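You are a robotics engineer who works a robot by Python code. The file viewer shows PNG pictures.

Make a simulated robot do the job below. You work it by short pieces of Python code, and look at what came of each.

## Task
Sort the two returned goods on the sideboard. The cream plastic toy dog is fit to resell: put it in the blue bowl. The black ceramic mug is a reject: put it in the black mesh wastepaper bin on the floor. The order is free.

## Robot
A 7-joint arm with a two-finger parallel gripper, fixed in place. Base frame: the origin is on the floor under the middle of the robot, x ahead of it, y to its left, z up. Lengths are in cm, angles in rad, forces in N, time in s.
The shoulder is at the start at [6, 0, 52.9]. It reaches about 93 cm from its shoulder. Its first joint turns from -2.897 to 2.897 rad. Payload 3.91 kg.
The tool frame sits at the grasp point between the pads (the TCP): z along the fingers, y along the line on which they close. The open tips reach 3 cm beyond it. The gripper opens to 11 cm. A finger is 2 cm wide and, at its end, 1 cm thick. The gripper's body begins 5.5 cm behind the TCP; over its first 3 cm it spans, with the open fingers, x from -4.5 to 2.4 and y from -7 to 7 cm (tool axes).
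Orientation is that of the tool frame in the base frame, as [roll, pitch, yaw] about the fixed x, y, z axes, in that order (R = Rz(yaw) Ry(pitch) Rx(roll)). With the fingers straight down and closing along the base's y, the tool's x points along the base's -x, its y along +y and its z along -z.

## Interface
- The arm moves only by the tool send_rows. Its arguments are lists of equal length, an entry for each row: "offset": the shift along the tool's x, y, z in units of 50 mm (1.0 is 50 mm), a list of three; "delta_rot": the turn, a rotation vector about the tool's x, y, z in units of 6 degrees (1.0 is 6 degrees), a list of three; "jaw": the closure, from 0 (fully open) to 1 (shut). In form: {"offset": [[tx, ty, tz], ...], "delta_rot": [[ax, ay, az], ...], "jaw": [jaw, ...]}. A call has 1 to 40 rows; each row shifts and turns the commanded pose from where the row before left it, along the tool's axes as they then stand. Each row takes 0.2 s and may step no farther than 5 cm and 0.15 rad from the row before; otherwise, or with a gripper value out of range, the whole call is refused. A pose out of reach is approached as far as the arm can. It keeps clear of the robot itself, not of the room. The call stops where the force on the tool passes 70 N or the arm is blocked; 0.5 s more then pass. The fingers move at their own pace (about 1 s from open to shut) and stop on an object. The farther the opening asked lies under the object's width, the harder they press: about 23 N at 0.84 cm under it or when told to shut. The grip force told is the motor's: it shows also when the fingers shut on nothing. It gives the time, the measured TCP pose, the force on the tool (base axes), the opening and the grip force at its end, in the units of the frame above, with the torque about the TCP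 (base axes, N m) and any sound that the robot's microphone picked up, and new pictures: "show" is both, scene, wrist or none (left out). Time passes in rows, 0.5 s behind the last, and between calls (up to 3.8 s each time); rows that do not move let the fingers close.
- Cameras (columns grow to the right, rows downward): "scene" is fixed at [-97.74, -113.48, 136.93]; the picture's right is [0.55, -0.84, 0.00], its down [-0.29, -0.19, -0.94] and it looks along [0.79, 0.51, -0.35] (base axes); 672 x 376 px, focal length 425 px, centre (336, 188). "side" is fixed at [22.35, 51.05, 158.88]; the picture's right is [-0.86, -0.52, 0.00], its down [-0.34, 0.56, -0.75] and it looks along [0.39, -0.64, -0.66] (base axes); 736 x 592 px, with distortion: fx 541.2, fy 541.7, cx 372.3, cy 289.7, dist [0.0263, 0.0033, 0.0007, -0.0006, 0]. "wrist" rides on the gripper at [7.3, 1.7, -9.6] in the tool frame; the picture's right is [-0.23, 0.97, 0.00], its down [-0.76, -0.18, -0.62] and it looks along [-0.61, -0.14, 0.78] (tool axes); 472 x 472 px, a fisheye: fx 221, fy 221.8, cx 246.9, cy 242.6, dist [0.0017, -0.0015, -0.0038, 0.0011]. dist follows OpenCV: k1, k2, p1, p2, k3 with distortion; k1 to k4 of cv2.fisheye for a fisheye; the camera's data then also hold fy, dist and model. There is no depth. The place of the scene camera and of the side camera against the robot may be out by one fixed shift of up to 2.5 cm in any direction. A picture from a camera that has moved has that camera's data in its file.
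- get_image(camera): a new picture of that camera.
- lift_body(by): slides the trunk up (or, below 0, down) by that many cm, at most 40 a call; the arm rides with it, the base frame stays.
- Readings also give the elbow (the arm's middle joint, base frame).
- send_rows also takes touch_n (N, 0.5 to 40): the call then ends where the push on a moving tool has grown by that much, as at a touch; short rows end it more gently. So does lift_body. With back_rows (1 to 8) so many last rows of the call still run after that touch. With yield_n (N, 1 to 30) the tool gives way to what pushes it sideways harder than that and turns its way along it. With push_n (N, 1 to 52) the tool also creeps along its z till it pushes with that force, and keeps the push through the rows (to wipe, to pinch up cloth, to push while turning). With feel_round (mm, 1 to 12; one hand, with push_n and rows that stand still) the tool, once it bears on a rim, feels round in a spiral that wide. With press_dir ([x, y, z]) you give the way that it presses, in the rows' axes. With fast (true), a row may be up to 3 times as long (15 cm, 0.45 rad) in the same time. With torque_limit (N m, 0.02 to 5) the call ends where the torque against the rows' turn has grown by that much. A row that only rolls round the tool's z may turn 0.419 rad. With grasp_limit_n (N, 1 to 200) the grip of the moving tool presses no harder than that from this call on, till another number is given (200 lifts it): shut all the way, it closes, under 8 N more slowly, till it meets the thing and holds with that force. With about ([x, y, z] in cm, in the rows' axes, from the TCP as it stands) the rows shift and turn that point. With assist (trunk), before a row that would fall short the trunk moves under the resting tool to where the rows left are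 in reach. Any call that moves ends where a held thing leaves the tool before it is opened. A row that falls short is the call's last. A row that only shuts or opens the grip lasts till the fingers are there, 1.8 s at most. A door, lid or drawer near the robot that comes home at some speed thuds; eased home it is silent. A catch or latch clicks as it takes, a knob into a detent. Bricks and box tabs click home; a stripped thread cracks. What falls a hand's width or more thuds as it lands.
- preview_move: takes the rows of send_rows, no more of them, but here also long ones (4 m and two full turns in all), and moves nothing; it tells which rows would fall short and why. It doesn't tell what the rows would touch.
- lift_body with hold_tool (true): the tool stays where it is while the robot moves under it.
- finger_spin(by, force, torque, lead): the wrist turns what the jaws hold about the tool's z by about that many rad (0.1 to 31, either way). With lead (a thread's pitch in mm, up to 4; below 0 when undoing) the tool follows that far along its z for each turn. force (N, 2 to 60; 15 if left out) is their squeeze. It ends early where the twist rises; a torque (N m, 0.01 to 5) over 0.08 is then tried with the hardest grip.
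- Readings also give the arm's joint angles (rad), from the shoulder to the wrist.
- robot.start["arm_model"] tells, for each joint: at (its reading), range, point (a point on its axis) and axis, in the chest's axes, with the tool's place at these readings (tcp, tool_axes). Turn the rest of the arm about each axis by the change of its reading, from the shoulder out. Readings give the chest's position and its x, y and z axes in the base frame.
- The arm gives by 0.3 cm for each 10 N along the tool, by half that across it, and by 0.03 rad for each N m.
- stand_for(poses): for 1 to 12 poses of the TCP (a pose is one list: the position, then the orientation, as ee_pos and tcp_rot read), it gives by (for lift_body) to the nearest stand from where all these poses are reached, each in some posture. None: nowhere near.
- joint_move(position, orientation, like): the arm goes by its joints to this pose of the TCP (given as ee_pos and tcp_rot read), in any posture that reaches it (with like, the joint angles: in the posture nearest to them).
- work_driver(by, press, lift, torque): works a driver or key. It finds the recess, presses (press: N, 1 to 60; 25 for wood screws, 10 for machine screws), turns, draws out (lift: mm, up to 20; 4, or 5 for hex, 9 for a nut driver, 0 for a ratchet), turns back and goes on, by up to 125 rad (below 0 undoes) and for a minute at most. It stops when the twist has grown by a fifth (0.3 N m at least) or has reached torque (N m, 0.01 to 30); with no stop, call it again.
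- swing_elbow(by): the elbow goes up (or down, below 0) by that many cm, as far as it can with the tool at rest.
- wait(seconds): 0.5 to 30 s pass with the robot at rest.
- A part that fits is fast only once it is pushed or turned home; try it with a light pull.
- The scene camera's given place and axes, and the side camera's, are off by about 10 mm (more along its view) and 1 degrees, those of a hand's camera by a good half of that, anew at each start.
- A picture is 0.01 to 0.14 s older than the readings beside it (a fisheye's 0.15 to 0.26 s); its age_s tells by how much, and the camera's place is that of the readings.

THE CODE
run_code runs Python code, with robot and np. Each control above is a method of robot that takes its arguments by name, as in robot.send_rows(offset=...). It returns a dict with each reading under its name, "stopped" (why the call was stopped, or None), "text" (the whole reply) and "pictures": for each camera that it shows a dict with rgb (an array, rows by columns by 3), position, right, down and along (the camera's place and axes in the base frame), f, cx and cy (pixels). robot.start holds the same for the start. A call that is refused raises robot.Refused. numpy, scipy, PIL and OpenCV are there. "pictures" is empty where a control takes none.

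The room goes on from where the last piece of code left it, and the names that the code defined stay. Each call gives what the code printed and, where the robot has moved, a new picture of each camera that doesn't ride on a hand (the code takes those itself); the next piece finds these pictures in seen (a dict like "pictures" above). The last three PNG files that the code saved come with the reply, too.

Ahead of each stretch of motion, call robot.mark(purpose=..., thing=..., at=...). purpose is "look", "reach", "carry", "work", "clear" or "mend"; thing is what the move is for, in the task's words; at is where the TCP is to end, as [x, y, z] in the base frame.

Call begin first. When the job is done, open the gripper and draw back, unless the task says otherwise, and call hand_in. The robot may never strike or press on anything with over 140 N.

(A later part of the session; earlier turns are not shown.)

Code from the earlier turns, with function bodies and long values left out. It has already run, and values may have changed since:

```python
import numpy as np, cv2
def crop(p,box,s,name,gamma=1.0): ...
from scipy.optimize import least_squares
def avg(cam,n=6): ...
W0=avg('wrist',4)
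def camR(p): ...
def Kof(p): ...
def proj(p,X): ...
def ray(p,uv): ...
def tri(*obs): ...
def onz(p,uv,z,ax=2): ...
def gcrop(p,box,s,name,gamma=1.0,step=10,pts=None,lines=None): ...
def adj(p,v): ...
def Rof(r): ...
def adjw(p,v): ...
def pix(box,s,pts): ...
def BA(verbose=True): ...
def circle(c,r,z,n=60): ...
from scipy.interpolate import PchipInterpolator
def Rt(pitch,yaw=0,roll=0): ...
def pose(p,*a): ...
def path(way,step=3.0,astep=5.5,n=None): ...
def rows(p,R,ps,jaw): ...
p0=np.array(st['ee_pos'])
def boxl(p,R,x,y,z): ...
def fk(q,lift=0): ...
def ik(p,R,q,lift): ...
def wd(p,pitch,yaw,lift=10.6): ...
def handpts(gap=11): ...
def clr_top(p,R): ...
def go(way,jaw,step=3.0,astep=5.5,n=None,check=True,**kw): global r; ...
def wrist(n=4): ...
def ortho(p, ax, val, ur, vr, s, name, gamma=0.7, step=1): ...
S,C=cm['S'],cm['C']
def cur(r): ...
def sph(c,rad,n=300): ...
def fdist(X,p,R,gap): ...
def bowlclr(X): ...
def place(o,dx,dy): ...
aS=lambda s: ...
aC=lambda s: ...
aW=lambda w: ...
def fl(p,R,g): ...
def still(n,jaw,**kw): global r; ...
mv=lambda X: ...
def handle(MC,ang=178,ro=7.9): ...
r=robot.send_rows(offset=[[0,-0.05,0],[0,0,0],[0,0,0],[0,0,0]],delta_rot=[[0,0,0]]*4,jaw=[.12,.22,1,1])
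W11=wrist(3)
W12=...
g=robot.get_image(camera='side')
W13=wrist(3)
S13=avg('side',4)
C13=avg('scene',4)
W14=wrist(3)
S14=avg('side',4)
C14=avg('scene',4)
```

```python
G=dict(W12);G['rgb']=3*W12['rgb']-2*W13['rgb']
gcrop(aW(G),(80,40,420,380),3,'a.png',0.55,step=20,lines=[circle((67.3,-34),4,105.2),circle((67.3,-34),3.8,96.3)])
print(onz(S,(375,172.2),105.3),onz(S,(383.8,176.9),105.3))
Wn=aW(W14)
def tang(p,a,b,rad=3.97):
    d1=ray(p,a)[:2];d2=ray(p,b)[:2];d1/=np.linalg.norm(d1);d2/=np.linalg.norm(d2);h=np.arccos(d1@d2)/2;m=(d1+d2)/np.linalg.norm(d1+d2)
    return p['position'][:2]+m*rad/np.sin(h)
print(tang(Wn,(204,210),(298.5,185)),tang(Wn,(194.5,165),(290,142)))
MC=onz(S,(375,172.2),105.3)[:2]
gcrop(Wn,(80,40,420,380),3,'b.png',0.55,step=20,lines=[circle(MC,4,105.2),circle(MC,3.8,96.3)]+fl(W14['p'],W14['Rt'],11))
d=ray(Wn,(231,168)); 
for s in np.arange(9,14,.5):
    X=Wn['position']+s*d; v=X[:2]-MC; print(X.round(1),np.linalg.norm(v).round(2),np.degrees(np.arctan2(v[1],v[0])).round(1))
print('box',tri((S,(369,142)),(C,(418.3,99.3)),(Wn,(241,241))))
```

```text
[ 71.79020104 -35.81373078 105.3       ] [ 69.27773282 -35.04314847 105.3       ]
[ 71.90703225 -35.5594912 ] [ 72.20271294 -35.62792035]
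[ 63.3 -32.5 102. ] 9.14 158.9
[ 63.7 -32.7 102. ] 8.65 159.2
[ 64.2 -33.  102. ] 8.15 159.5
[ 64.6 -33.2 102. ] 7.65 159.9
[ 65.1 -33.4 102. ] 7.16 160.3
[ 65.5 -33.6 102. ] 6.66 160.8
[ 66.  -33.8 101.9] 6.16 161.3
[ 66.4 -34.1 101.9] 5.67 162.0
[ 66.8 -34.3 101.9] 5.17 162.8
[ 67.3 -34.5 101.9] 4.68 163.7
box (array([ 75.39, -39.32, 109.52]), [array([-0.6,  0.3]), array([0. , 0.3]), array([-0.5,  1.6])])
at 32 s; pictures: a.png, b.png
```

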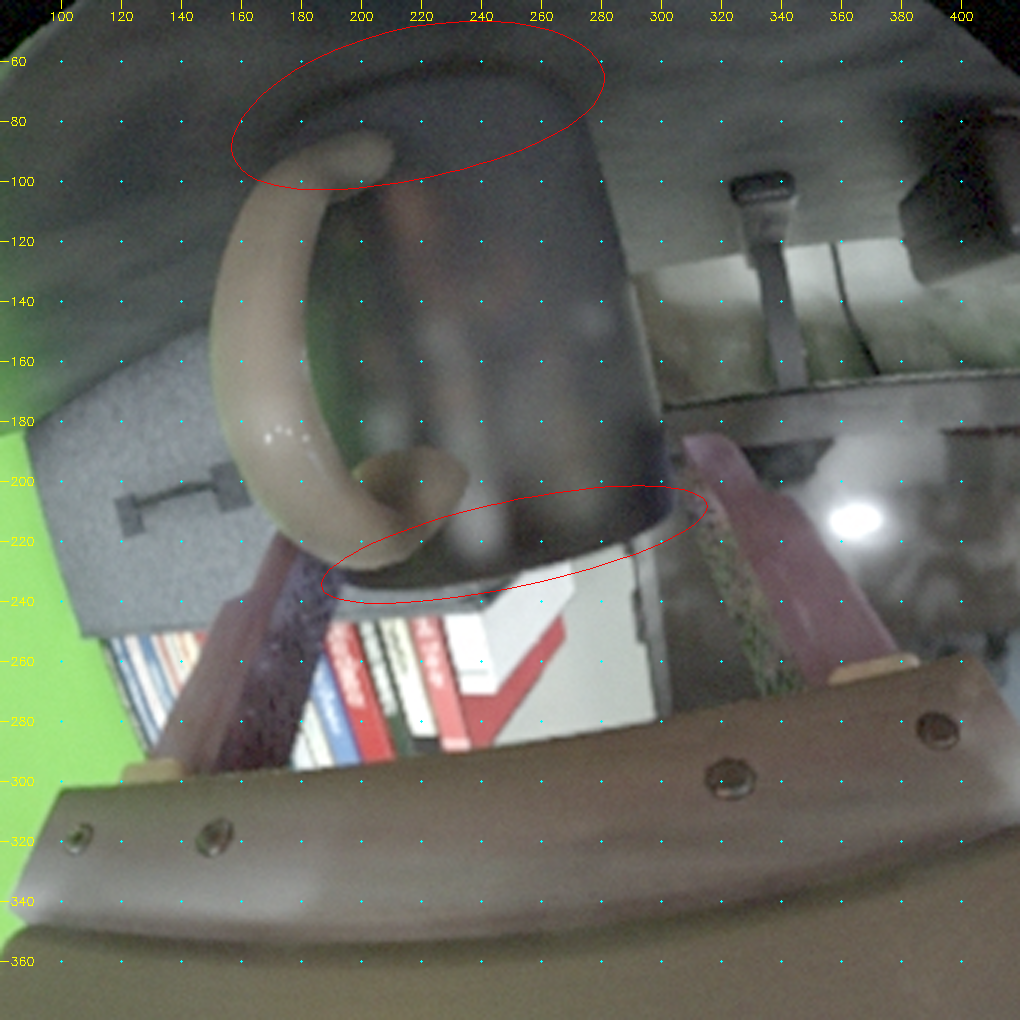

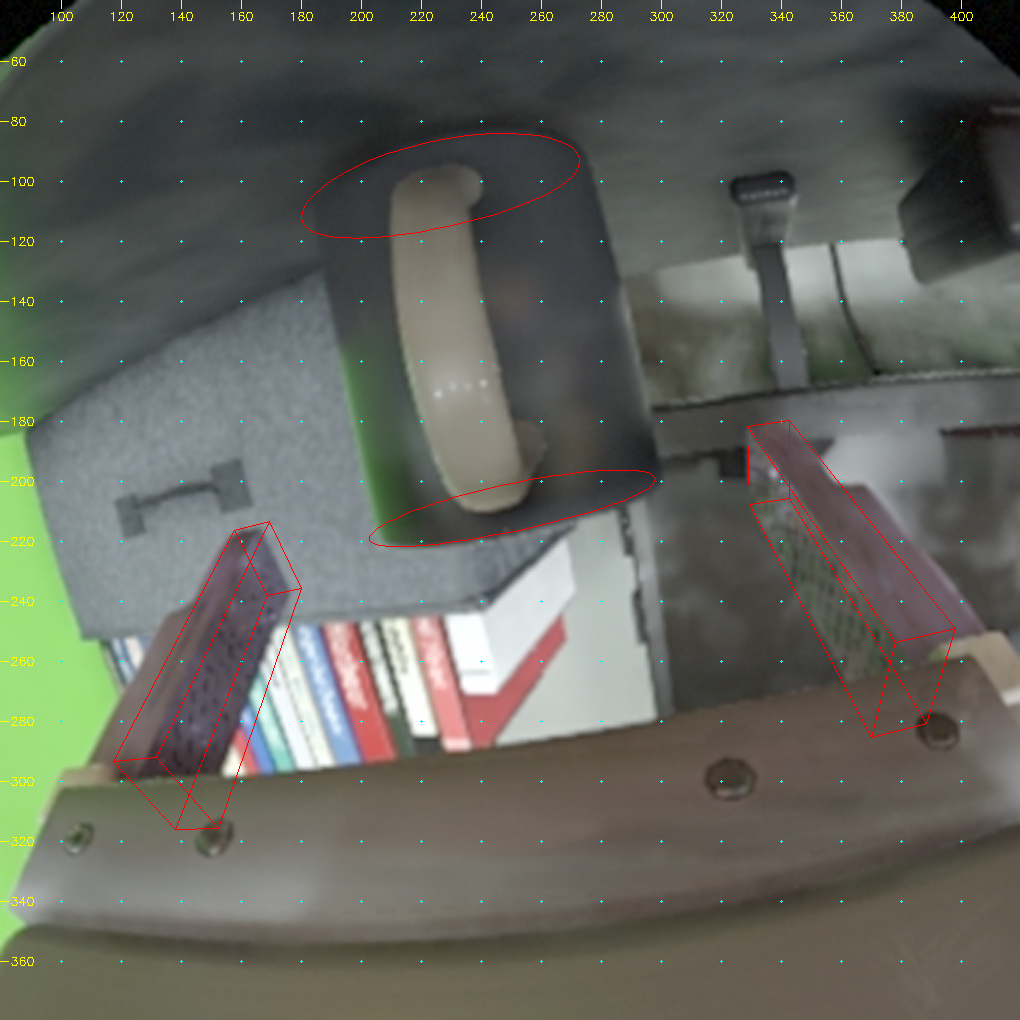

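```python
MC=np.array([71.85,-35.68])
def handle(MC,ang):
    h=np.array([np.cos(np.radians(ang)),np.sin(np.radians(ang))]);n=np.array([-h[1],h[0]])
    o=np.array([(4.2,104),(5.3,104.2),(6.3,103.8),(7.0,102.9),(7.35,101.7),(7.1,100.2),(6.3,98.7),(4.5,97.3)])
    o=PchipInterpolator(np.arange(8),o)(np.linspace(0,7,60))
    return np.array([np.r_[MC+h*a+n*w,z] for a,z in o for w in(-.6,0,.6)])
Y=(handle(np.array([69.25,-34.9]),178)-W11['p'])@W11['Rt'];print('before',round(Y[Y[:,0]<2.5,2].min()+5.5,2),(np.r_[69.25,-34.9,103]-W11['p'])@W11['Rt'])
HN=handle(MC,160.3)
for o in [(15,-28,0),(16,-28,0),(16,-34,0),(17,-34,0),(15,-37,0),(16,-37,0)]:
  for zc in(102.8,103.3):
    R=Rt(*o);p=np.r_[MC,zc]-1.55*R[:,2];Y=(HN-p)@R;m=Y[:,0]<2.5
    print(o,zc,p.round(2),'wd',round(wd(p,*o[:2],10.5),1),'body clr',round(Y[m,2].min()+5.5,2),'finger',fdist(HN,p,R,7.9),'top',round(clr_top(p,R),1))
```

```text
before 0.67 [-0.04559814  0.04295936  1.60395614]
(15, -28, 0) 102.8 [ 70.53 -34.98 103.2 ] wd 70.1 body clr 0.17 finger [np.float64(3.96), np.float64(2.39)] top 0.5
(15, -28, 0) 103.3 [ 70.53 -34.98 103.7 ] wd 70.5 body clr 0.34 finger [np.float64(3.96), np.float64(2.44)] top 1.0
(16, -28, 0) 102.8 [ 70.53 -34.98 103.23] wd 70.4 body clr 0.22 finger [np.float64(3.96), np.float64(2.4)] top 0.7
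(16, -28, 0) 103.3 [ 70.53 -34.98 103.73] wd 70.8 body clr 0.4 finger [np.float64(3.96), np.float64(2.45)] top 1.2
(16, -34, 0) 102.8 [ 70.61 -34.85 103.23] wd 70.6 body clr 0.3 finger [np.float64(4.41), np.float64(1.72)] top 0.7
(16, -34, 0) 103.3 [ 70.61 -34.85 103.73] wd 70.9 body clr 0.48 finger [np.float64(4.41), np.float64(1.8)] top 1.2
(17, -34, 0) 102.8 [ 70.62 -34.85 103.25] wd 70.9 body clr 0.34 finger [np.float64(4.41), np.float64(1.74)] top 1.0
(17, -34, 0) 103.3 [ 70.62 -34.85 103.75] wd 71.2 body clr 0.54 finger [np.float64(4.41), np.float64(1.82)] top 1.5
(15, -37, 0) 102.8 [ 70.65 -34.78 103.2 ] wd 70.4 body clr 0.32 finger [np.float64(4.63), np.float64(1.37)] top 0.5
(15, -37, 0) 103.3 [ 70.65 -34.78 103.7 ] wd 70.7 body clr 0.49 finger [np.float64(4.63), np.float64(1.46)] top 1.0
(16, -37, 0) 102.8 [ 70.66 -34.78 103.23] wd 70.7 body clr 0.37 finger [np.float64(4.63), np.float64(1.39)] top 0.7
(16, -37, 0) 103.3 [ 70.66 -34.78 103.73] wd 71.0 body clr 0.55 finger [np.float64(4.63), np.float64(1.48)] top 1.2
at 32 s; pictures: none, as the robot has not moved
```

```python
om=(17,-33,0);Rm=Rt(*om);pm=np.r_[MC,103.25]-1.45*Rm[:,2]
MUG=np.vstack([circle(MC,4,z,60) for z in np.arange(96.5,105.4,.4)]+[HN])
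way=[list(pm-3.2*Rm[:,2])+list(om),list(pm)+list(om)]
ps=path([cur(r)]+way,1.0,4); cl=[min(fdist(MUG,*a,11)) for a in ps]; print(cl)
if min(cl)>1:
    robot.mark(purpose='mend',thing='black ceramic mug',at=pm.round(1).tolist())
    go(way,0,1.0,4,touch_n=3)
    W15=wrist(4); S15=avg('side',4)
    L=fl(W15['p'],W15['Rt'],r['finger_gap'])+[circle(MC,4,105.25),circle(MC,3.8,96.3)]
    gcrop(aW(W15),(80,40,420,380),3,'a.png',0.55,lines=L,step=20)
    gcrop(aS(S15),(330,150,450,250),9,'b.png',0.55,lines=L)
    print((np.r_[MC,103.25]-W15['p'])@W15['Rt'])
```

```text
[np.float64(2.28), np.float64(2.09), np.float64(1.77), np.float64(1.59), np.float64(1.59), np.float64(1.44), np.float64(1.29), np.float64(1.34), np.float64(1.45), np.float64(1.5)]
t: 35.1
ee_pos: [70.51, -34.96, 103.71]
tcp_rot: [-3.124, 1.272, 2.581]
force: [0.3, 0.1, -0.4]
wrist_torque: [0.03, -0.02, 0.01]
finger_gap: 10.98
grip_force: 0.1
joint angles: [0.284, 0.592, -0.503, 0.606, 0.314, 0.71, -0.019]
elbow: [28.42, -8.24, 92.71]
joints allow a turn about the tool's z of: [3.142, -3.142]
trunk travel left (down, up): [-18.9, 0.1]
chest position: [0.14, 0.03, 63.36]
chest axes: [[1.0, 0.0, -0.0028], [0.0, 1.0, 0.0004], [0.0028, -0.0004, 1.0]]
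now [ 70.51 -34.96 103.71  17.12 -33.17  -0.31] stopped None
[-0.00715189  0.1305478   1.58382642]
at 35 s; pictures: scene, side, a.png, b.png
```

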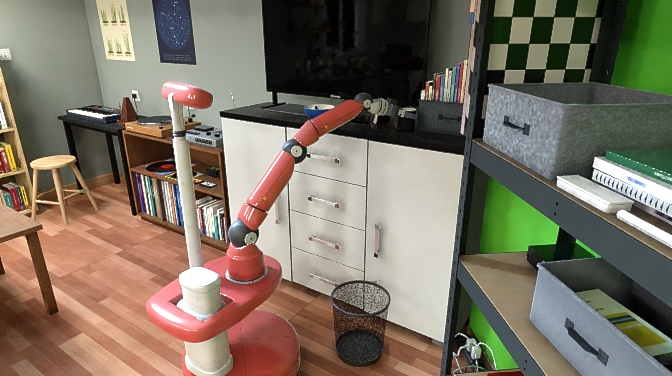

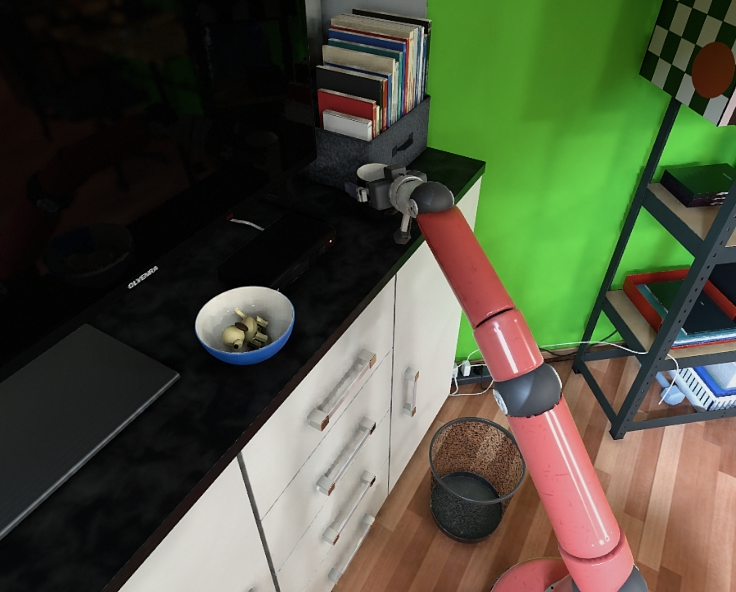

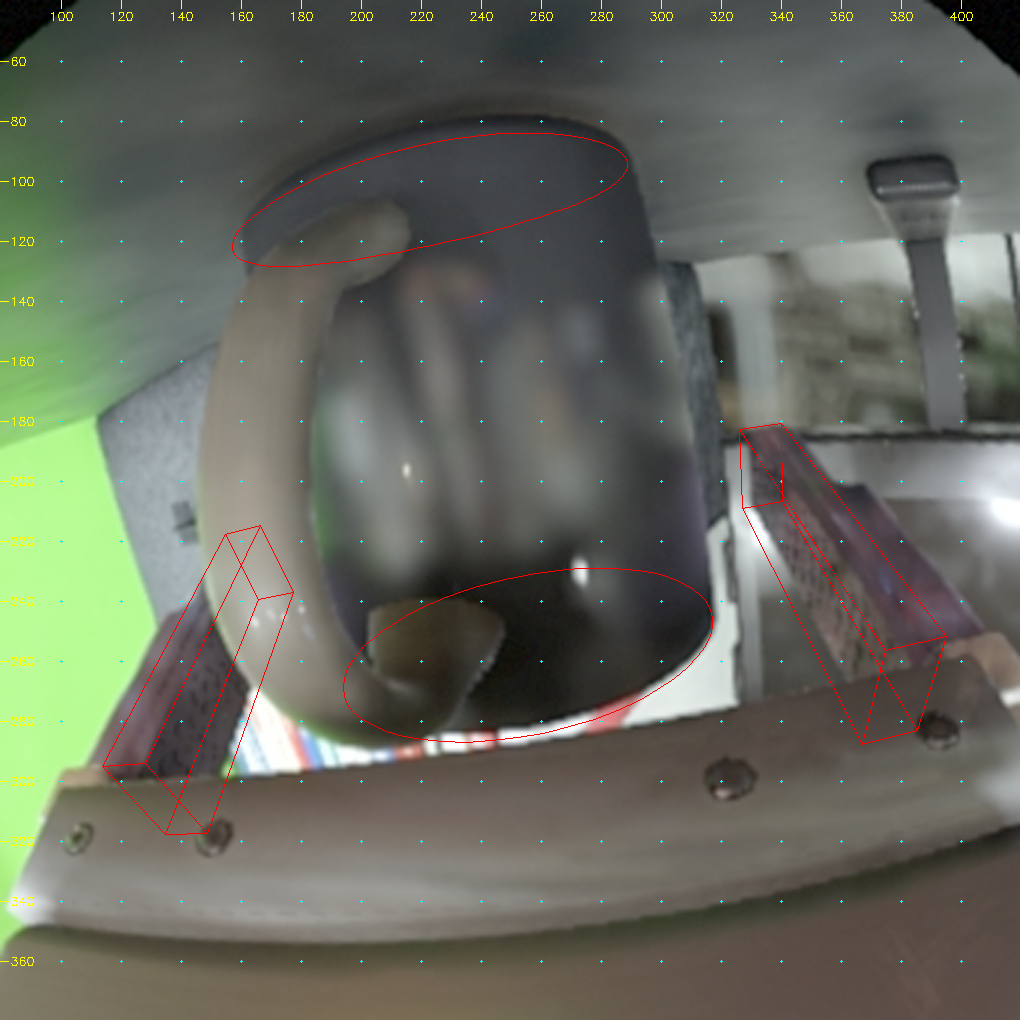

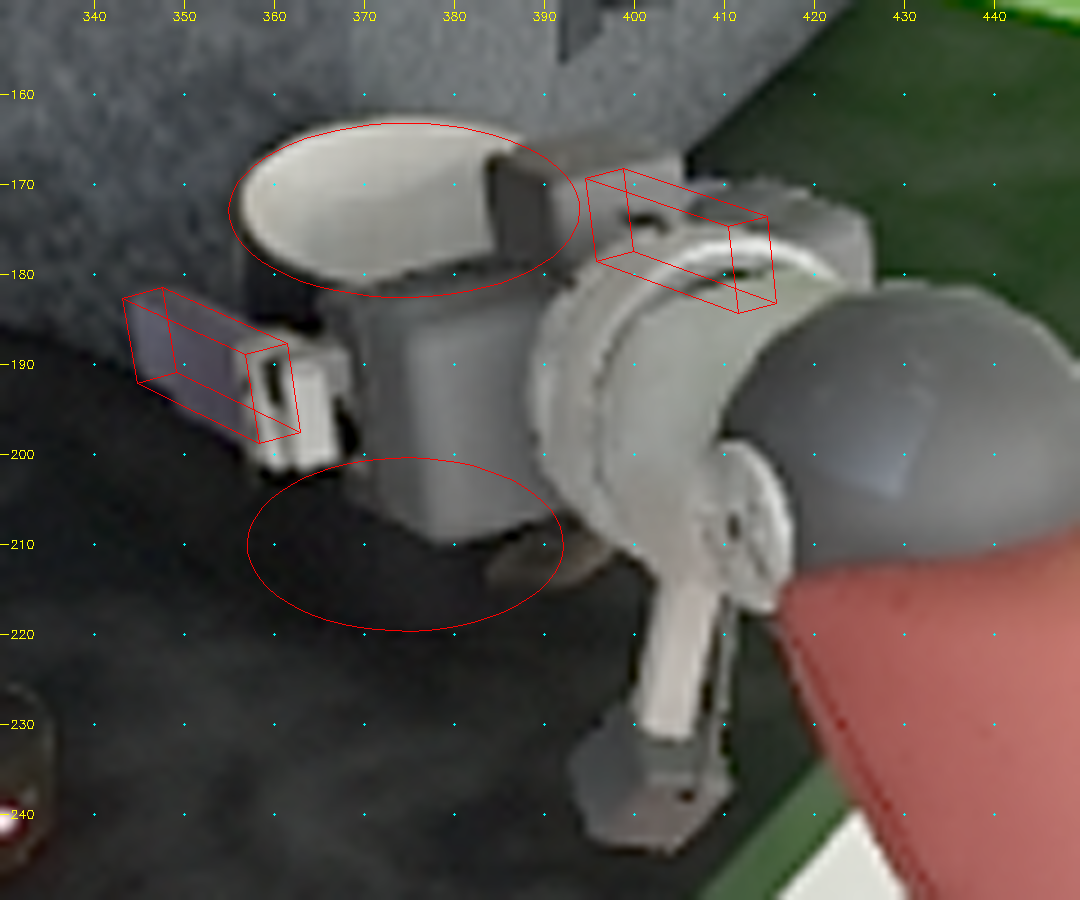

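```python
r=robot.send_rows(offset=[[0,0,0.02],[0,0,0],[0,0,0],[0,0,0]],delta_rot=[[0,0,0]]*4,jaw=[.15,1,1,1]); print(r['text'])
W16=wrist(3)
gcrop(aW(W16),(80,40,420,380),3,'a.png',0.55,step=20)
if 7.6<r['finger_gap']<8.3 and r['grip_force']>15:
    robot.mark(purpose='carry',thing='black ceramic mug',at=[39,-34.3,7])
    c=cur(r)
    ps=path([c,(c[0]-.9,c[1]+.55,c[2]+1.5,17,-33,0)],n=5); ps+= [ps[-1]]*2
    rw=rows(r['ee_pos'],Rof(r['tcp_rot']),ps,1); print(robot.preview_move(**rw)['text'])
    r=robot.send_rows(**rw); print(r['text'])
    W17=wrist(3); S17=avg('side',4)
    gcrop(aW(W17),(80,40,420,380),3,'b.png',0.55,step=20)
    gcrop(aS(S17),(330,140,460,250),8,'c.png',0.55)
```

```text
t: 36.6
ee_pos: [70.63, -35.01, 103.63]
tcp_rot: [3.14, 1.275, 2.564]
force: [0.8, 0.9, 0.1]
mean force: [0.86, 0.98, 0.24]
wrist_torque: [-0.04, -0.01, -0.01]
finger_gap: 7.9
grip_force: 23.6
joint angles: [0.29, 0.599, -0.499, 0.593, 0.318, 0.714, -0.016]
elbow: [28.52, -8.46, 92.4]
joints allow a turn about the tool's z of: [3.142, -3.142]
trunk travel left (down, up): [-18.9, 0.1]
chest position: [0.15, 0.05, 63.36]
chest axes: [[1.0, 0.0001, -0.0028], [-0.0001, 1.0, 0.0002], [0.0028, -0.0002, 1.0]]
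every row is in reach
t: 38.1
ee_pos: [69.86, -34.49, 105.14]
tcp_rot: [3.139, 1.274, 2.563]
force: [0.8, -0.1, -2.0]
mean force: [-0.13, -0.4, -3.36]
wrist_torque: [0.04, 0.01, 0.02]
finger_gap: 7.9
grip_force: 23.2
joint angles: [0.291, 0.583, -0.501, 0.572, 0.312, 0.752, -0.01]
elbow: [27.88, -8.52, 92.73]
joints allow a turn about the tool's z of: [3.142, -3.142]
trunk travel left (down, up): [-18.9, 0.1]
chest position: [0.16, 0.03, 63.36]
chest axes: [[1.0, 0.0, -0.003], [0.0, 1.0, 0.0005], [0.003, -0.0005, 1.0]]
at 38 s; pictures: scene, side, a.png, b.png, c.png
```

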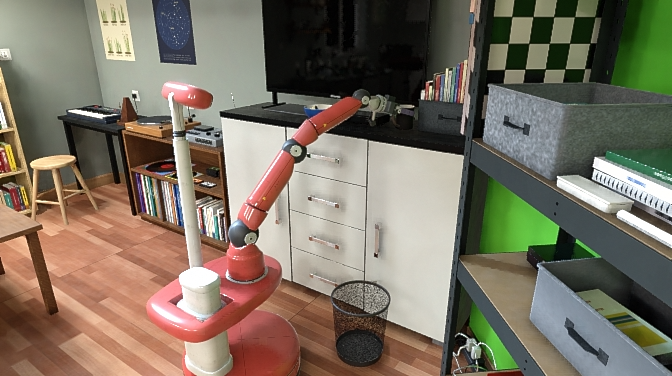

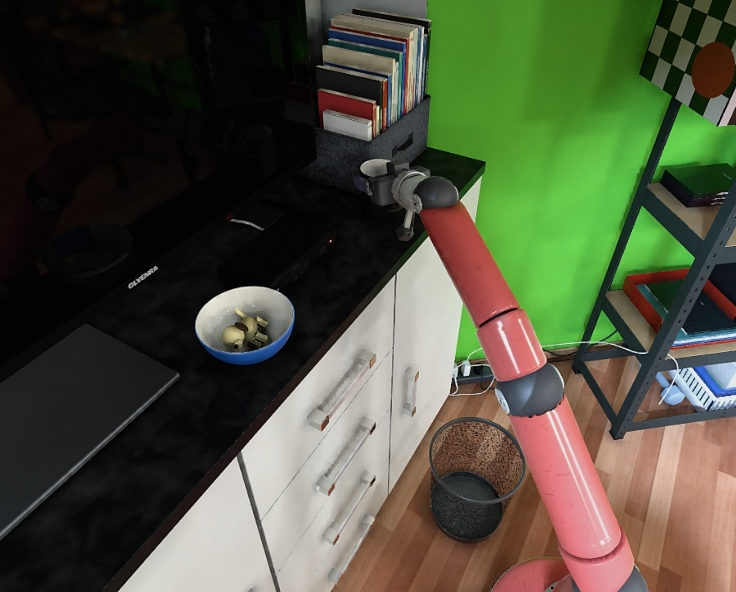

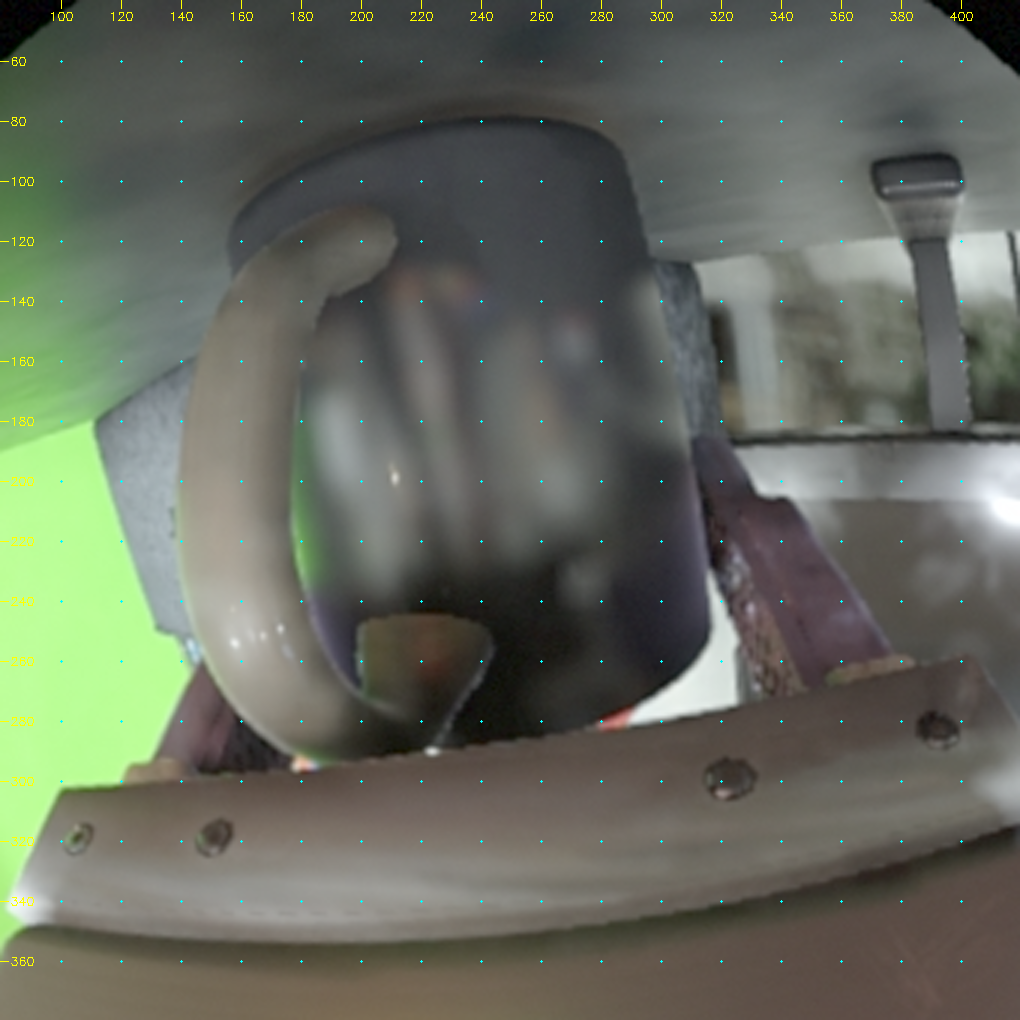

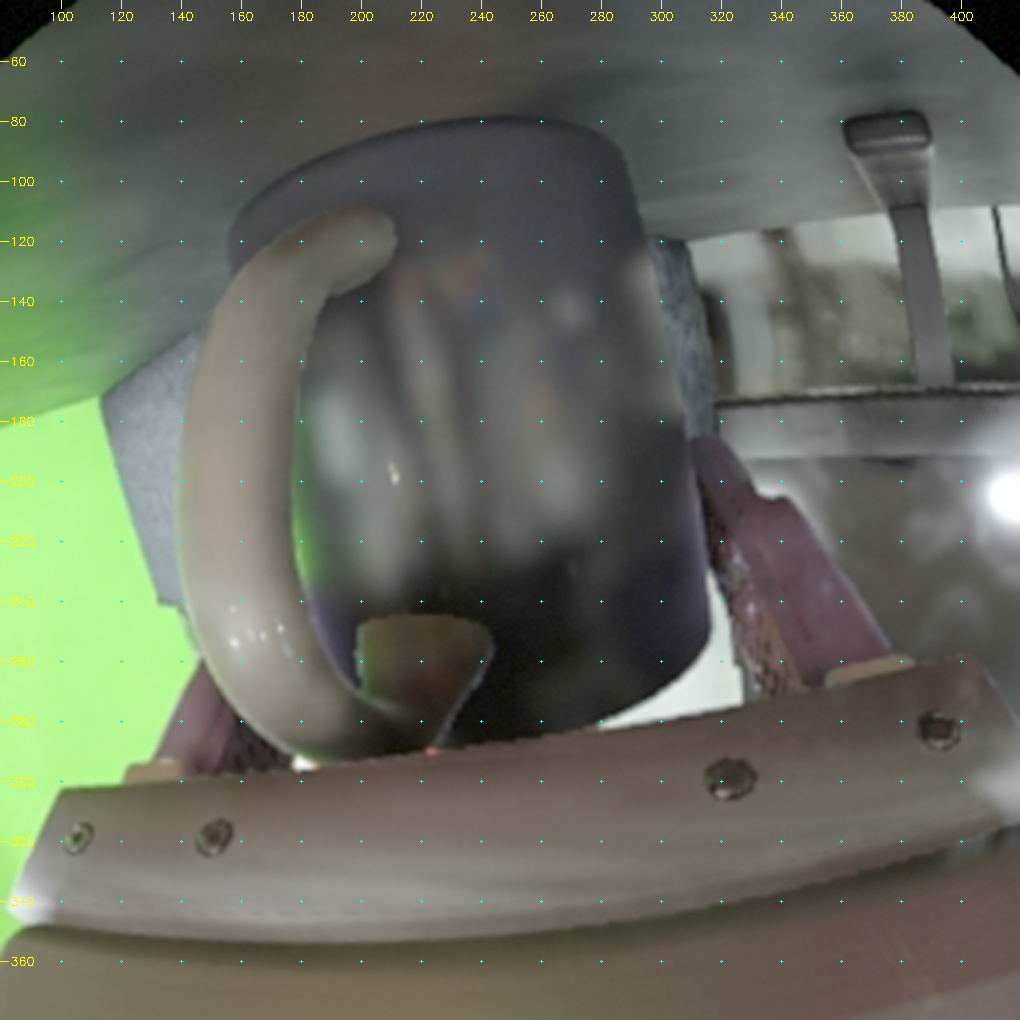

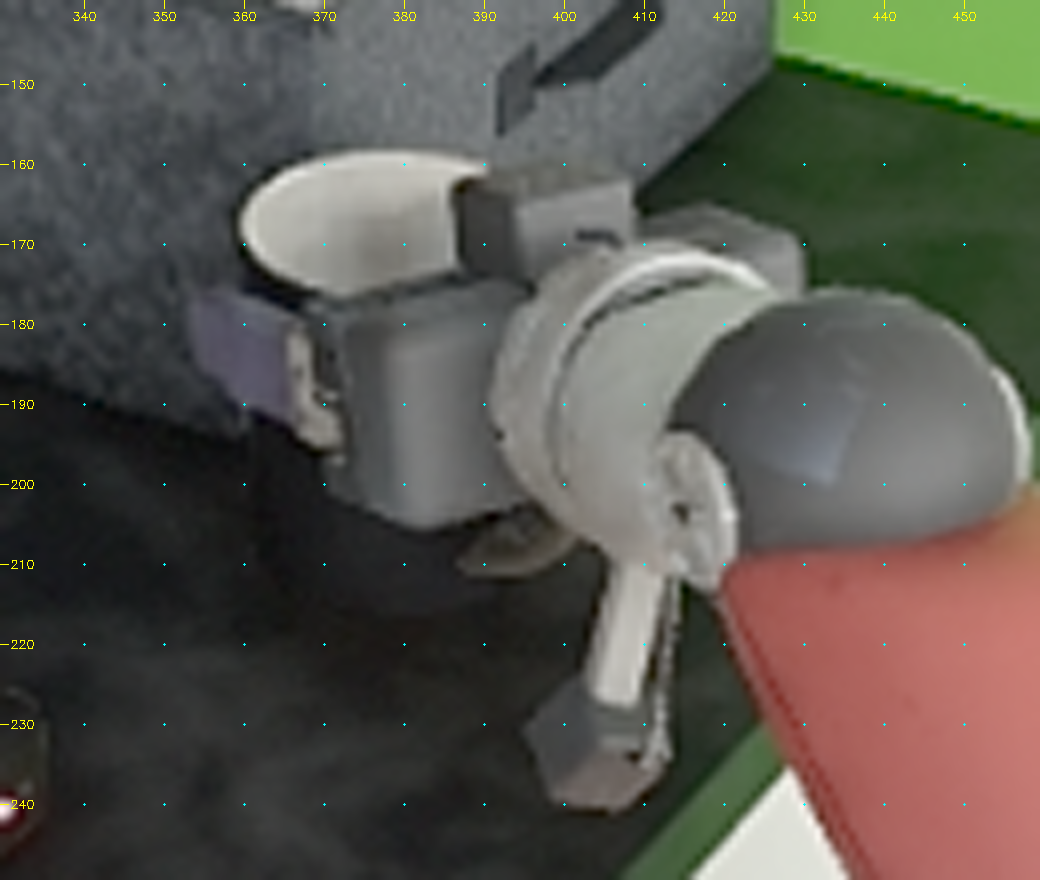

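```python
MUGT=(MUG-W16['p'])@W16['Rt']
BC=np.array([39.05,-34.3])
way=[(60,-31,107,17,-33,0),(49.5,-30,104,19,-35,0),(43.5,-33,88,30,-40,0),(40.5,-34.5,66,52,-45,0),(39.6,-34.8,49,76,-46,0),(39.4,-34.7,39,88,-46,0)]
ps=path([cur(r)]+way,3.0,4); print(len(ps))
q=np.array(r['joint angles'])
def clr_side(X):
    a=np.hypot(np.maximum(59.6-X[:,0],0),np.maximum(X[:,2]-96,0)); b=np.hypot(np.maximum(57-X[:,0],0),np.maximum(X[:,2]-83,0)); return min(a.min(),b.min())
for i,(p,R) in enumerate(ps):
    q,e=ik(p,R,q,10.5)
    if i%2==0 or i==len(ps)-1: print(i,p.round(1),q.round(2),round(e,2),fk(q,10.5)[0][3].round(0),round(clr_side(p+np.vstack([MUGT,handpts(8)])@R.T),1))
ps2=path([way[-1],(39.0,-34.3,24,96,-46,0),(38.6,-33.8,7,102,-46,0)],3,4)
for p,R in ps2[::2]+[ps2[-1]]:
    q,e=ik(p,R,q,10.5); F=fk(q,10.5)[0]; print(p.round(1),q.round(2),F[3].round(0),F[5].round(1))
print(robot.preview_move(**rows(r['ee_pos'],Rof(r['tcp_rot']),ps[1::2]+[ps[-1]]+ps2,1))['text'])
```

```text
32
0 [ 68.9 -34.  105.5] [ 0.27  0.55 -0.51  0.61  0.3   0.74 -0.01] 0.0 [27. -8. 93.] 2.4
2 [ 64.1 -32.  106.7] [ 0.16  0.35 -0.53  0.9   0.22  0.65 -0.03] 0.0 [22. -4. 97.] 3.6
4 [ 58.5 -30.8 106.9] [ 0.06  0.16 -0.56  1.15  0.11  0.58 -0.02] 0.0 [ 15.  -3. 100.] 3.8
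6 [ 52.2 -30.1 105.4] [ 0.02 -0.03 -0.52  1.39 -0.11  0.53  0.09] 0.0 [  8.  -2. 101.] 3.2
8 [ 48.3 -30.1 102.8] [ 0.06 -0.15 -0.47  1.55 -0.24  0.5   0.18] 0.0 [  4.  -2. 101.] 6.3
10 [ 45.9 -31.2  97.6] [ 0.1  -0.2  -0.46  1.71 -0.29  0.45  0.22] 0.0 [  2.  -1. 101.] 8.2
12 [ 44.2 -32.5  91.3] [ 0.13 -0.2  -0.49  1.86 -0.3   0.38  0.23] 0.0 [  2.  -1. 101.] 8.7
14 [ 43.  -33.3  85.4] [ 0.15 -0.18 -0.51  1.97 -0.3   0.33  0.24] 0.0 [  2.  -1. 101.] 8.6
16 [ 42.  -33.8  79.5] [ 0.15 -0.14 -0.55  2.05 -0.26  0.3   0.22] 0.0 [  4.  -2. 101.] 9.4
18 [ 41.2 -34.2  73.6] [ 0.12 -0.06 -0.63  2.12 -0.14  0.26  0.12] 0.0 [  7.  -2. 101.] 10.2
20 [ 40.6 -34.4  67.8] [ 0.18  0.05 -0.62  2.15  0.14  0.25 -0.13] 0.0 [ 11.  -3. 101.] 10.9
22 [ 40.2 -34.6  62.1] [ 0.32  0.17 -0.51  2.16  0.33  0.27 -0.31] 0.0 [ 15.  -5. 100.] 11.5
24 [ 39.9 -34.7  56.6] [ 0.41  0.3  -0.44  2.13  0.42  0.33 -0.38] 0.0 [19. -7. 98.] 12.0
26 [ 39.7 -34.8  51. ] [ 0.47  0.44 -0.39  2.08  0.45  0.39 -0.4 ] 0.0 [ 23. -10.  96.] 12.5
28 [ 39.5 -34.8  45.3] [ 0.52  0.6  -0.35  2.01  0.48  0.44 -0.42] 0.0 [ 26. -13.  92.] 12.7
30 [ 39.4 -34.7  40.1] [ 0.54  0.74 -0.33  1.94  0.49  0.48 -0.41] 0.0 [ 29. -16.  88.] 12.3
31 [ 39.4 -34.7  39. ] [ 0.55  0.77 -0.33  1.92  0.49  0.49 -0.41] 0.0 [ 30. -16.  88.] 12.3
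[ 39.4 -34.7  38. ] [ 0.56  0.79 -0.32  1.91  0.49  0.49 -0.41] [ 30. -16.  87.] [ 39.  -34.3  58.5]
[ 39.2 -34.5  33. ] [ 0.58  0.92 -0.28  1.85  0.51  0.48 -0.42] [ 32. -18.  83.] [ 39.6 -34.9  53.5]
[ 39.1 -34.4  27.3] [ 0.61  1.06 -0.26  1.76  0.52  0.47 -0.42] [ 34. -20.  78.] [ 40.2 -35.5  47.7]
[ 38.9 -34.2  21.6] [ 0.62  1.21 -0.24  1.66  0.53  0.47 -0.41] [ 35. -22.  73.] [ 40.7 -36.   41.9]
[ 38.8 -34.1  15.9] [ 0.63  1.36 -0.23  1.52  0.53  0.49 -0.4 ] [ 36. -23.  68.] [ 41.1 -36.4  36.1]
[ 38.7 -33.9  10.1] [ 0.64  1.51 -0.23  1.36  0.53  0.53 -0.37] [ 36. -23.  62.] [ 41.4 -36.7  30.3]
[ 38.6 -33.8   7. ] [ 0.64  1.6  -0.24  1.26  0.53  0.56 -0.34] [ 35. -23.  58.] [ 41.6 -36.9  27.1]
[ 38.6 -33.8   7. ] [ 0.64  1.6  -0.24  1.26  0.53  0.56 -0.34] [ 35. -23.  58.] [ 41.6 -36.9  27.1]
every row is in reach
at 38 s; pictures: scene, side
```

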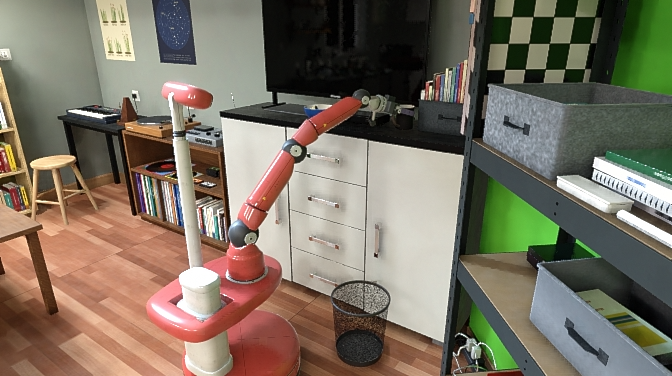

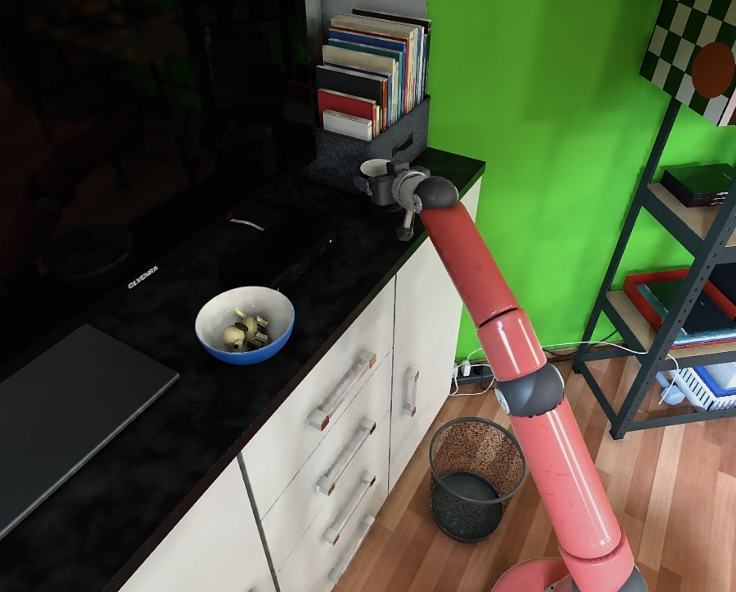

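```python
way=[(60,-31.5,107,17,-33,0),(50,-31.5,104.3,20,-35,0),(45,-34.5,88,35,-41,0),(41.2,-35,66,58,-45,0),(39.7,-34.8,49,79,-46,0),(39.4,-34.7,39,89,-46,0)]
go(way,1,2.7,4)
W18=wrist(3); S18=avg('side',4); C18=avg('scene',4)
L=[circle(BC,12.56,28.2),circle(BC,10.8,2)]
gcrop(aW(W18),(0,0,472,472),2.4,'a.png',0.6,step=20,lines=L)
gcrop(aS(S18),(390,300,600,560),4,'b.png',0.7,step=20,lines=L)
gcrop(aC(C18),(280,160,440,376),5,'c.png',0.7,step=20,lines=L)
```

```text
t: 45.7
ee_pos: [39.17, -34.77, 39.09]
tcp_rot: [3.139, 0.02, 2.339]
force: [-0.1, -0.1, -3.1]
wrist_torque: [-0.03, -0.03, -0.04]
finger_gap: 7.89
grip_force: 23.4
joint angles: [0.518, 0.78, -0.374, 1.913, 0.541, 0.525, -0.459]
elbow: [30.3, -15.52, 88.04]
joints allow a turn about the tool's z of: [4.014, -3.84]
trunk travel left (down, up): [-18.9, 0.1]
chest position: [0.11, -0.01, 63.39]
chest axes: [[1.0, 0.0, -0.0023], [0.0, 1.0, 0.0012], [0.0023, -0.0012, 1.0]]
now [ 39.17 -34.77  39.09  88.85 -45.98   0.  ] stopped None
at 46 s; pictures: scene, side, a.png, b.png, c.png
```

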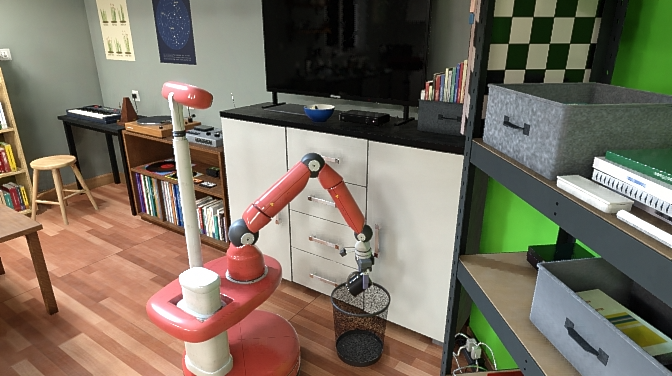

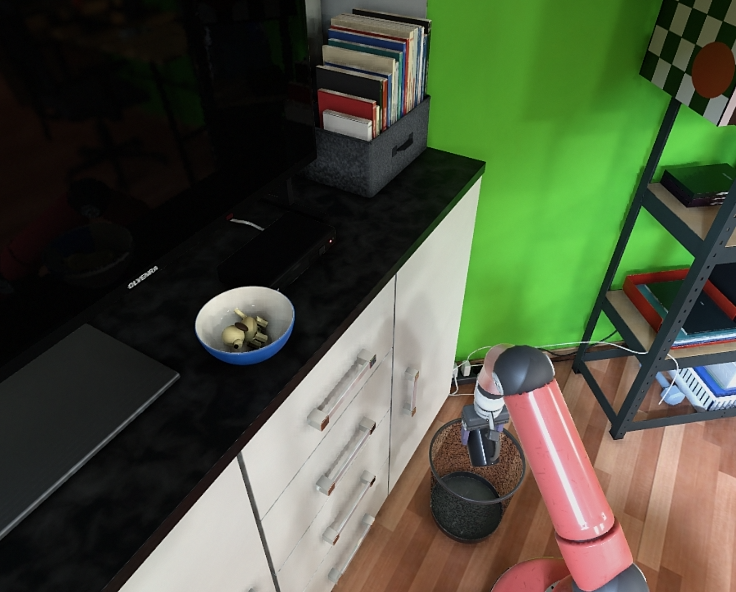

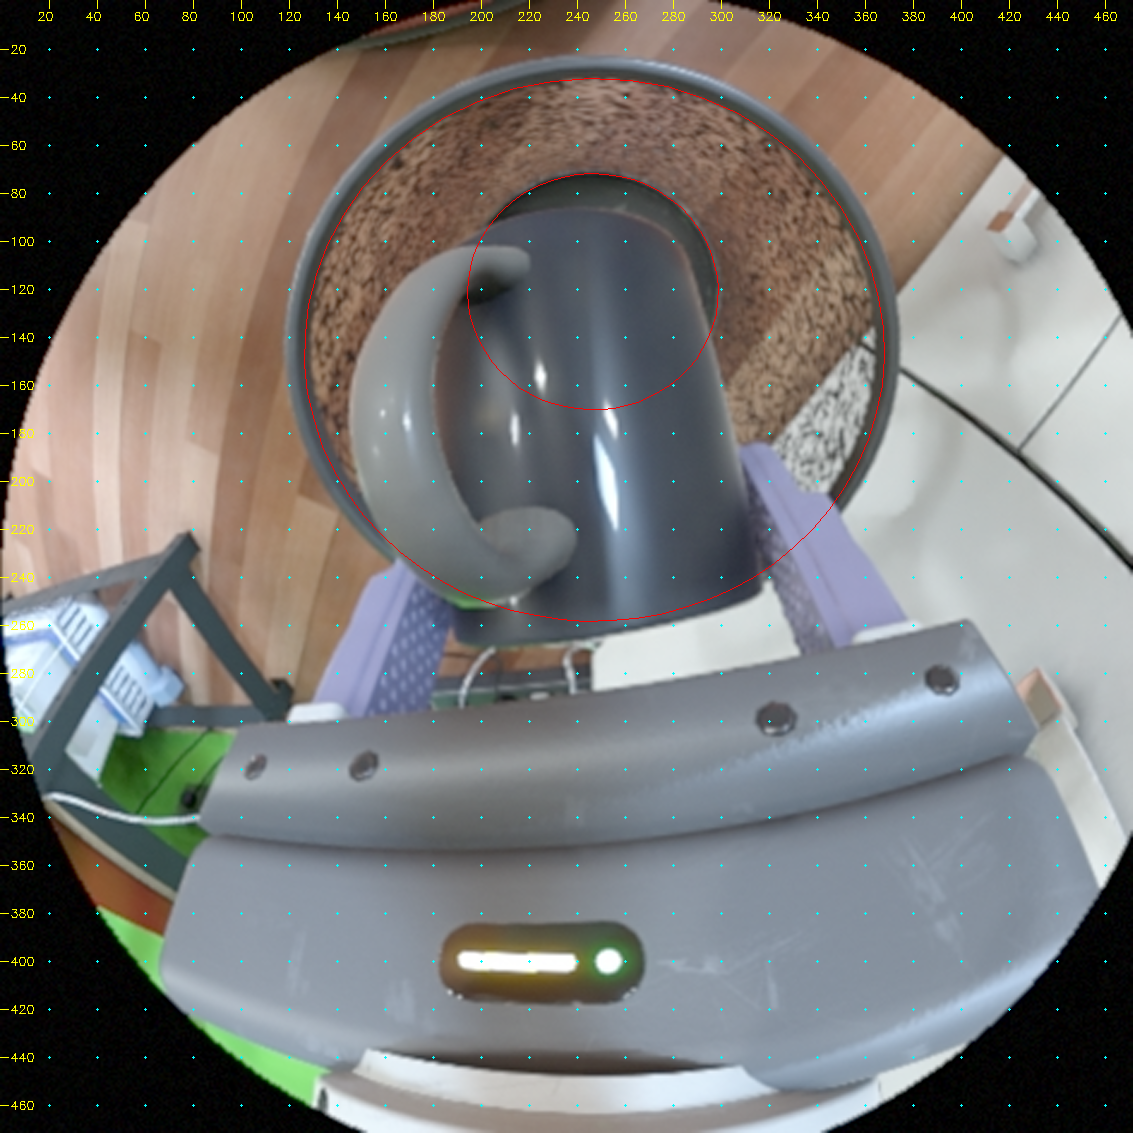

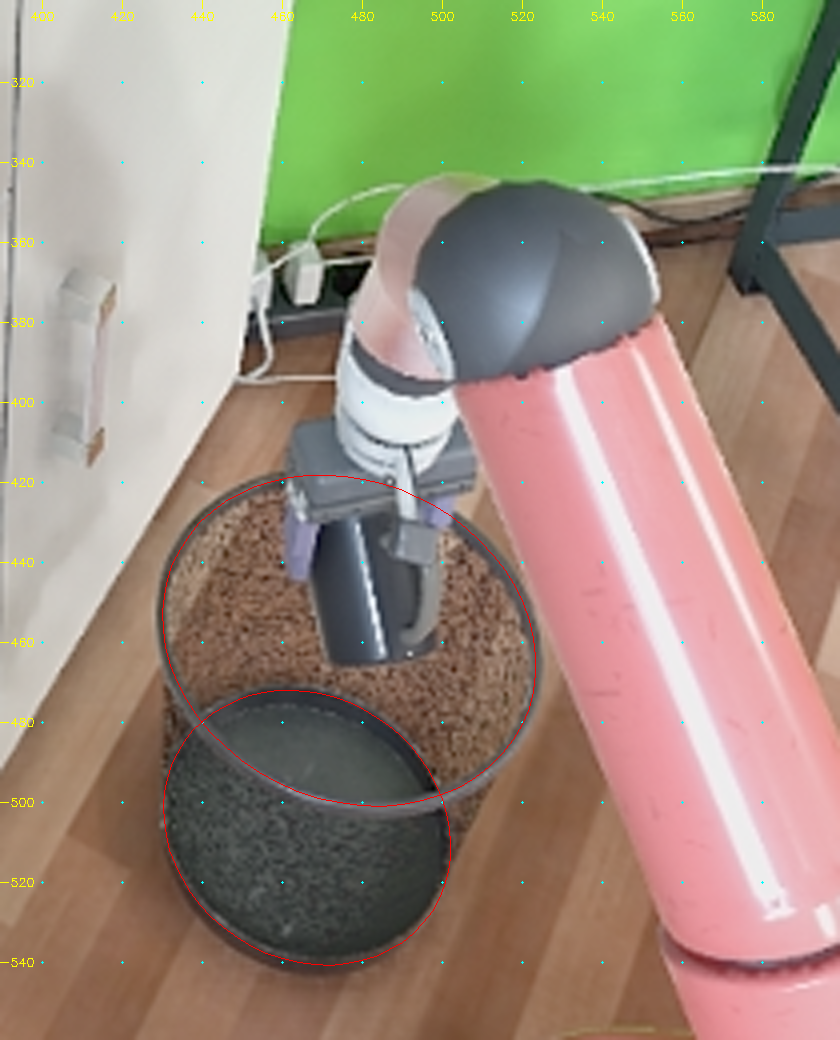

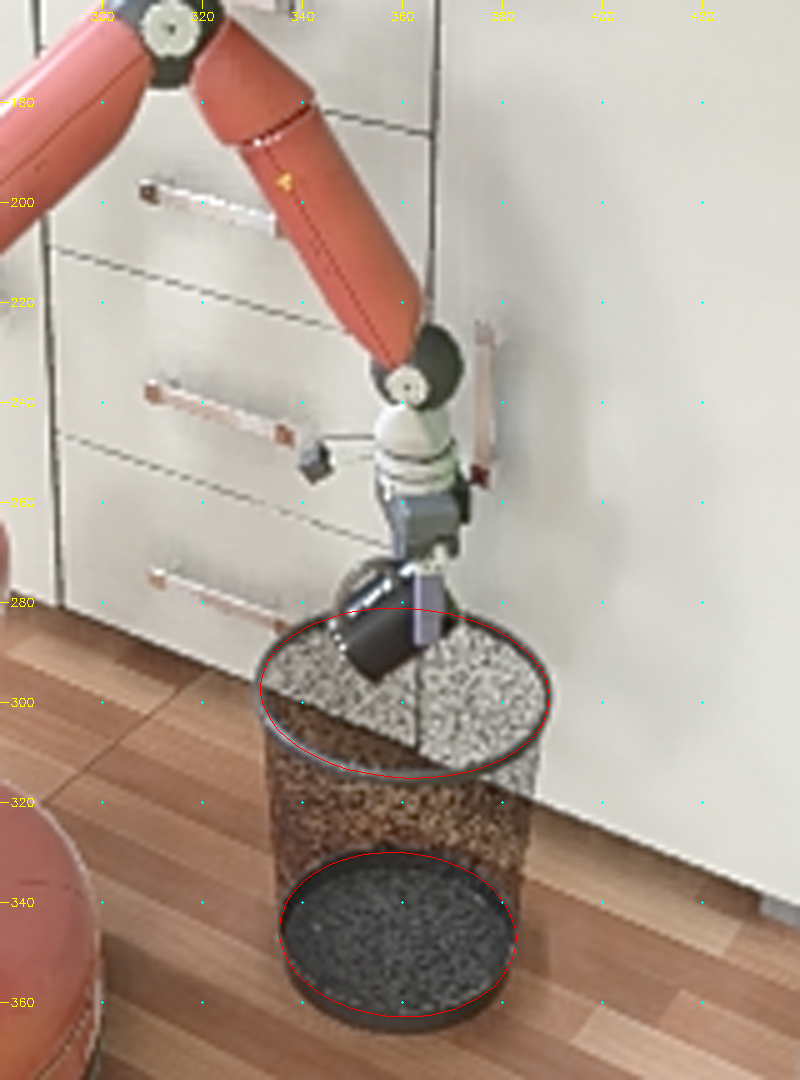

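```python
WT=dict(W0);R00=W0['Rt'];WT['position']=(W0['position']-p0)@R00
for k in('right','down','along'): WT[k]=W0[k]@R00
WT['Rt']=np.eye(3);WT=aW(WT)
def mugmodel(v):
    a=np.radians(v[0]);ax=np.array([np.cos(a),0,np.sin(a)]);e1=np.array([0,1,0]);e2=np.cross(ax,e1);c=np.array([0,v[3],v[1]])
    t=np.linspace(0,2*np.pi,400)
    cir=lambda s,rr:c+ax*(s-v[2])+rr*(np.outer(np.cos(t),e1)+np.outer(np.sin(t),e2))
    return cir,c,ax
def fitmug(rim,bot,side,v0):
    def f(v):
        cir,c,ax=mugmodel(v);o=[]
        for pts,cc in((rim,cir(0.1,3.95)),(bot,cir(9.0,3.85))):
            q=proj(WT,cc)
            for uv in pts:
                j=min(np.argmin(np.linalg.norm(q-uv,axis=1)),398);e=q[j+1]-q[j];e/=np.linalg.norm(e);d=uv-q[j];o.append(e[0]*d[1]-e[1]*d[0])
        for uv in side:
            n=np.cross(ray(WT,uv),ax);n/=np.linalg.norm(n);o.append((abs(n@(c-WT['position']))-3.97)*18)
        return o
    s=least_squares(f,v0,diff_step=1e-3);return s.x,np.round(s.fun,1)
v17=fitmug(pix((80,40),3,[(600,722),(650,702),(690,672)]),pix((80,40),3,[(270,185),(380,135),(500,117),(590,130)]),pix((80,40),3,[(640,230),(675,370),(232,260)]),[17,1.4,2,0.01]);print(v17)
v18=fitmug(pix((0,0),2.4,[(480,646),(560,641),(640,630),(720,611)]),pix((0,0),2.4,[(490,230),(540,213),(590,207),(650,216)]),pix((0,0),2.4,[(700,290),(720,360),(740,440)]),[35,1.4,2,0.01]);print(v18)
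w=dict(WT);w['rgb']=W18['rgb'];cir,c,ax=mugmodel(v18[0])
gcrop(w,(100,40,400,340),3.5,'a.png',0.6,lines=[cir(.1,3.95),cir(9,3.85)]+fl(np.zeros(3),np.eye(3),7.9),step=20)
gcrop(aC(C18),(330,240,390,305),15,'b.png',0.6,lines=[W18['p']+x@W18['Rt'].T for x in [cir(.1,3.95),cir(9,3.85)]]+fl(W18['p'],W18['Rt'],7.9))
```

```text
(array([26.33781602,  0.65140727,  1.82674508, -0.06170436]), array([ 1.3,  1. , -1.3, -0.4,  0.6, -0.2, -1.9, -1.9, -1.1, -2. ]))
(array([32.80143247,  1.85462223,  2.16664363,  0.04647474]), array([-0.2, -0.8,  0.2,  1.1,  1.2,  0.1, -0.7, -1.2, -1.3, -0.4,  0.5]))
at 46 s; pictures: a.png, b.png
```

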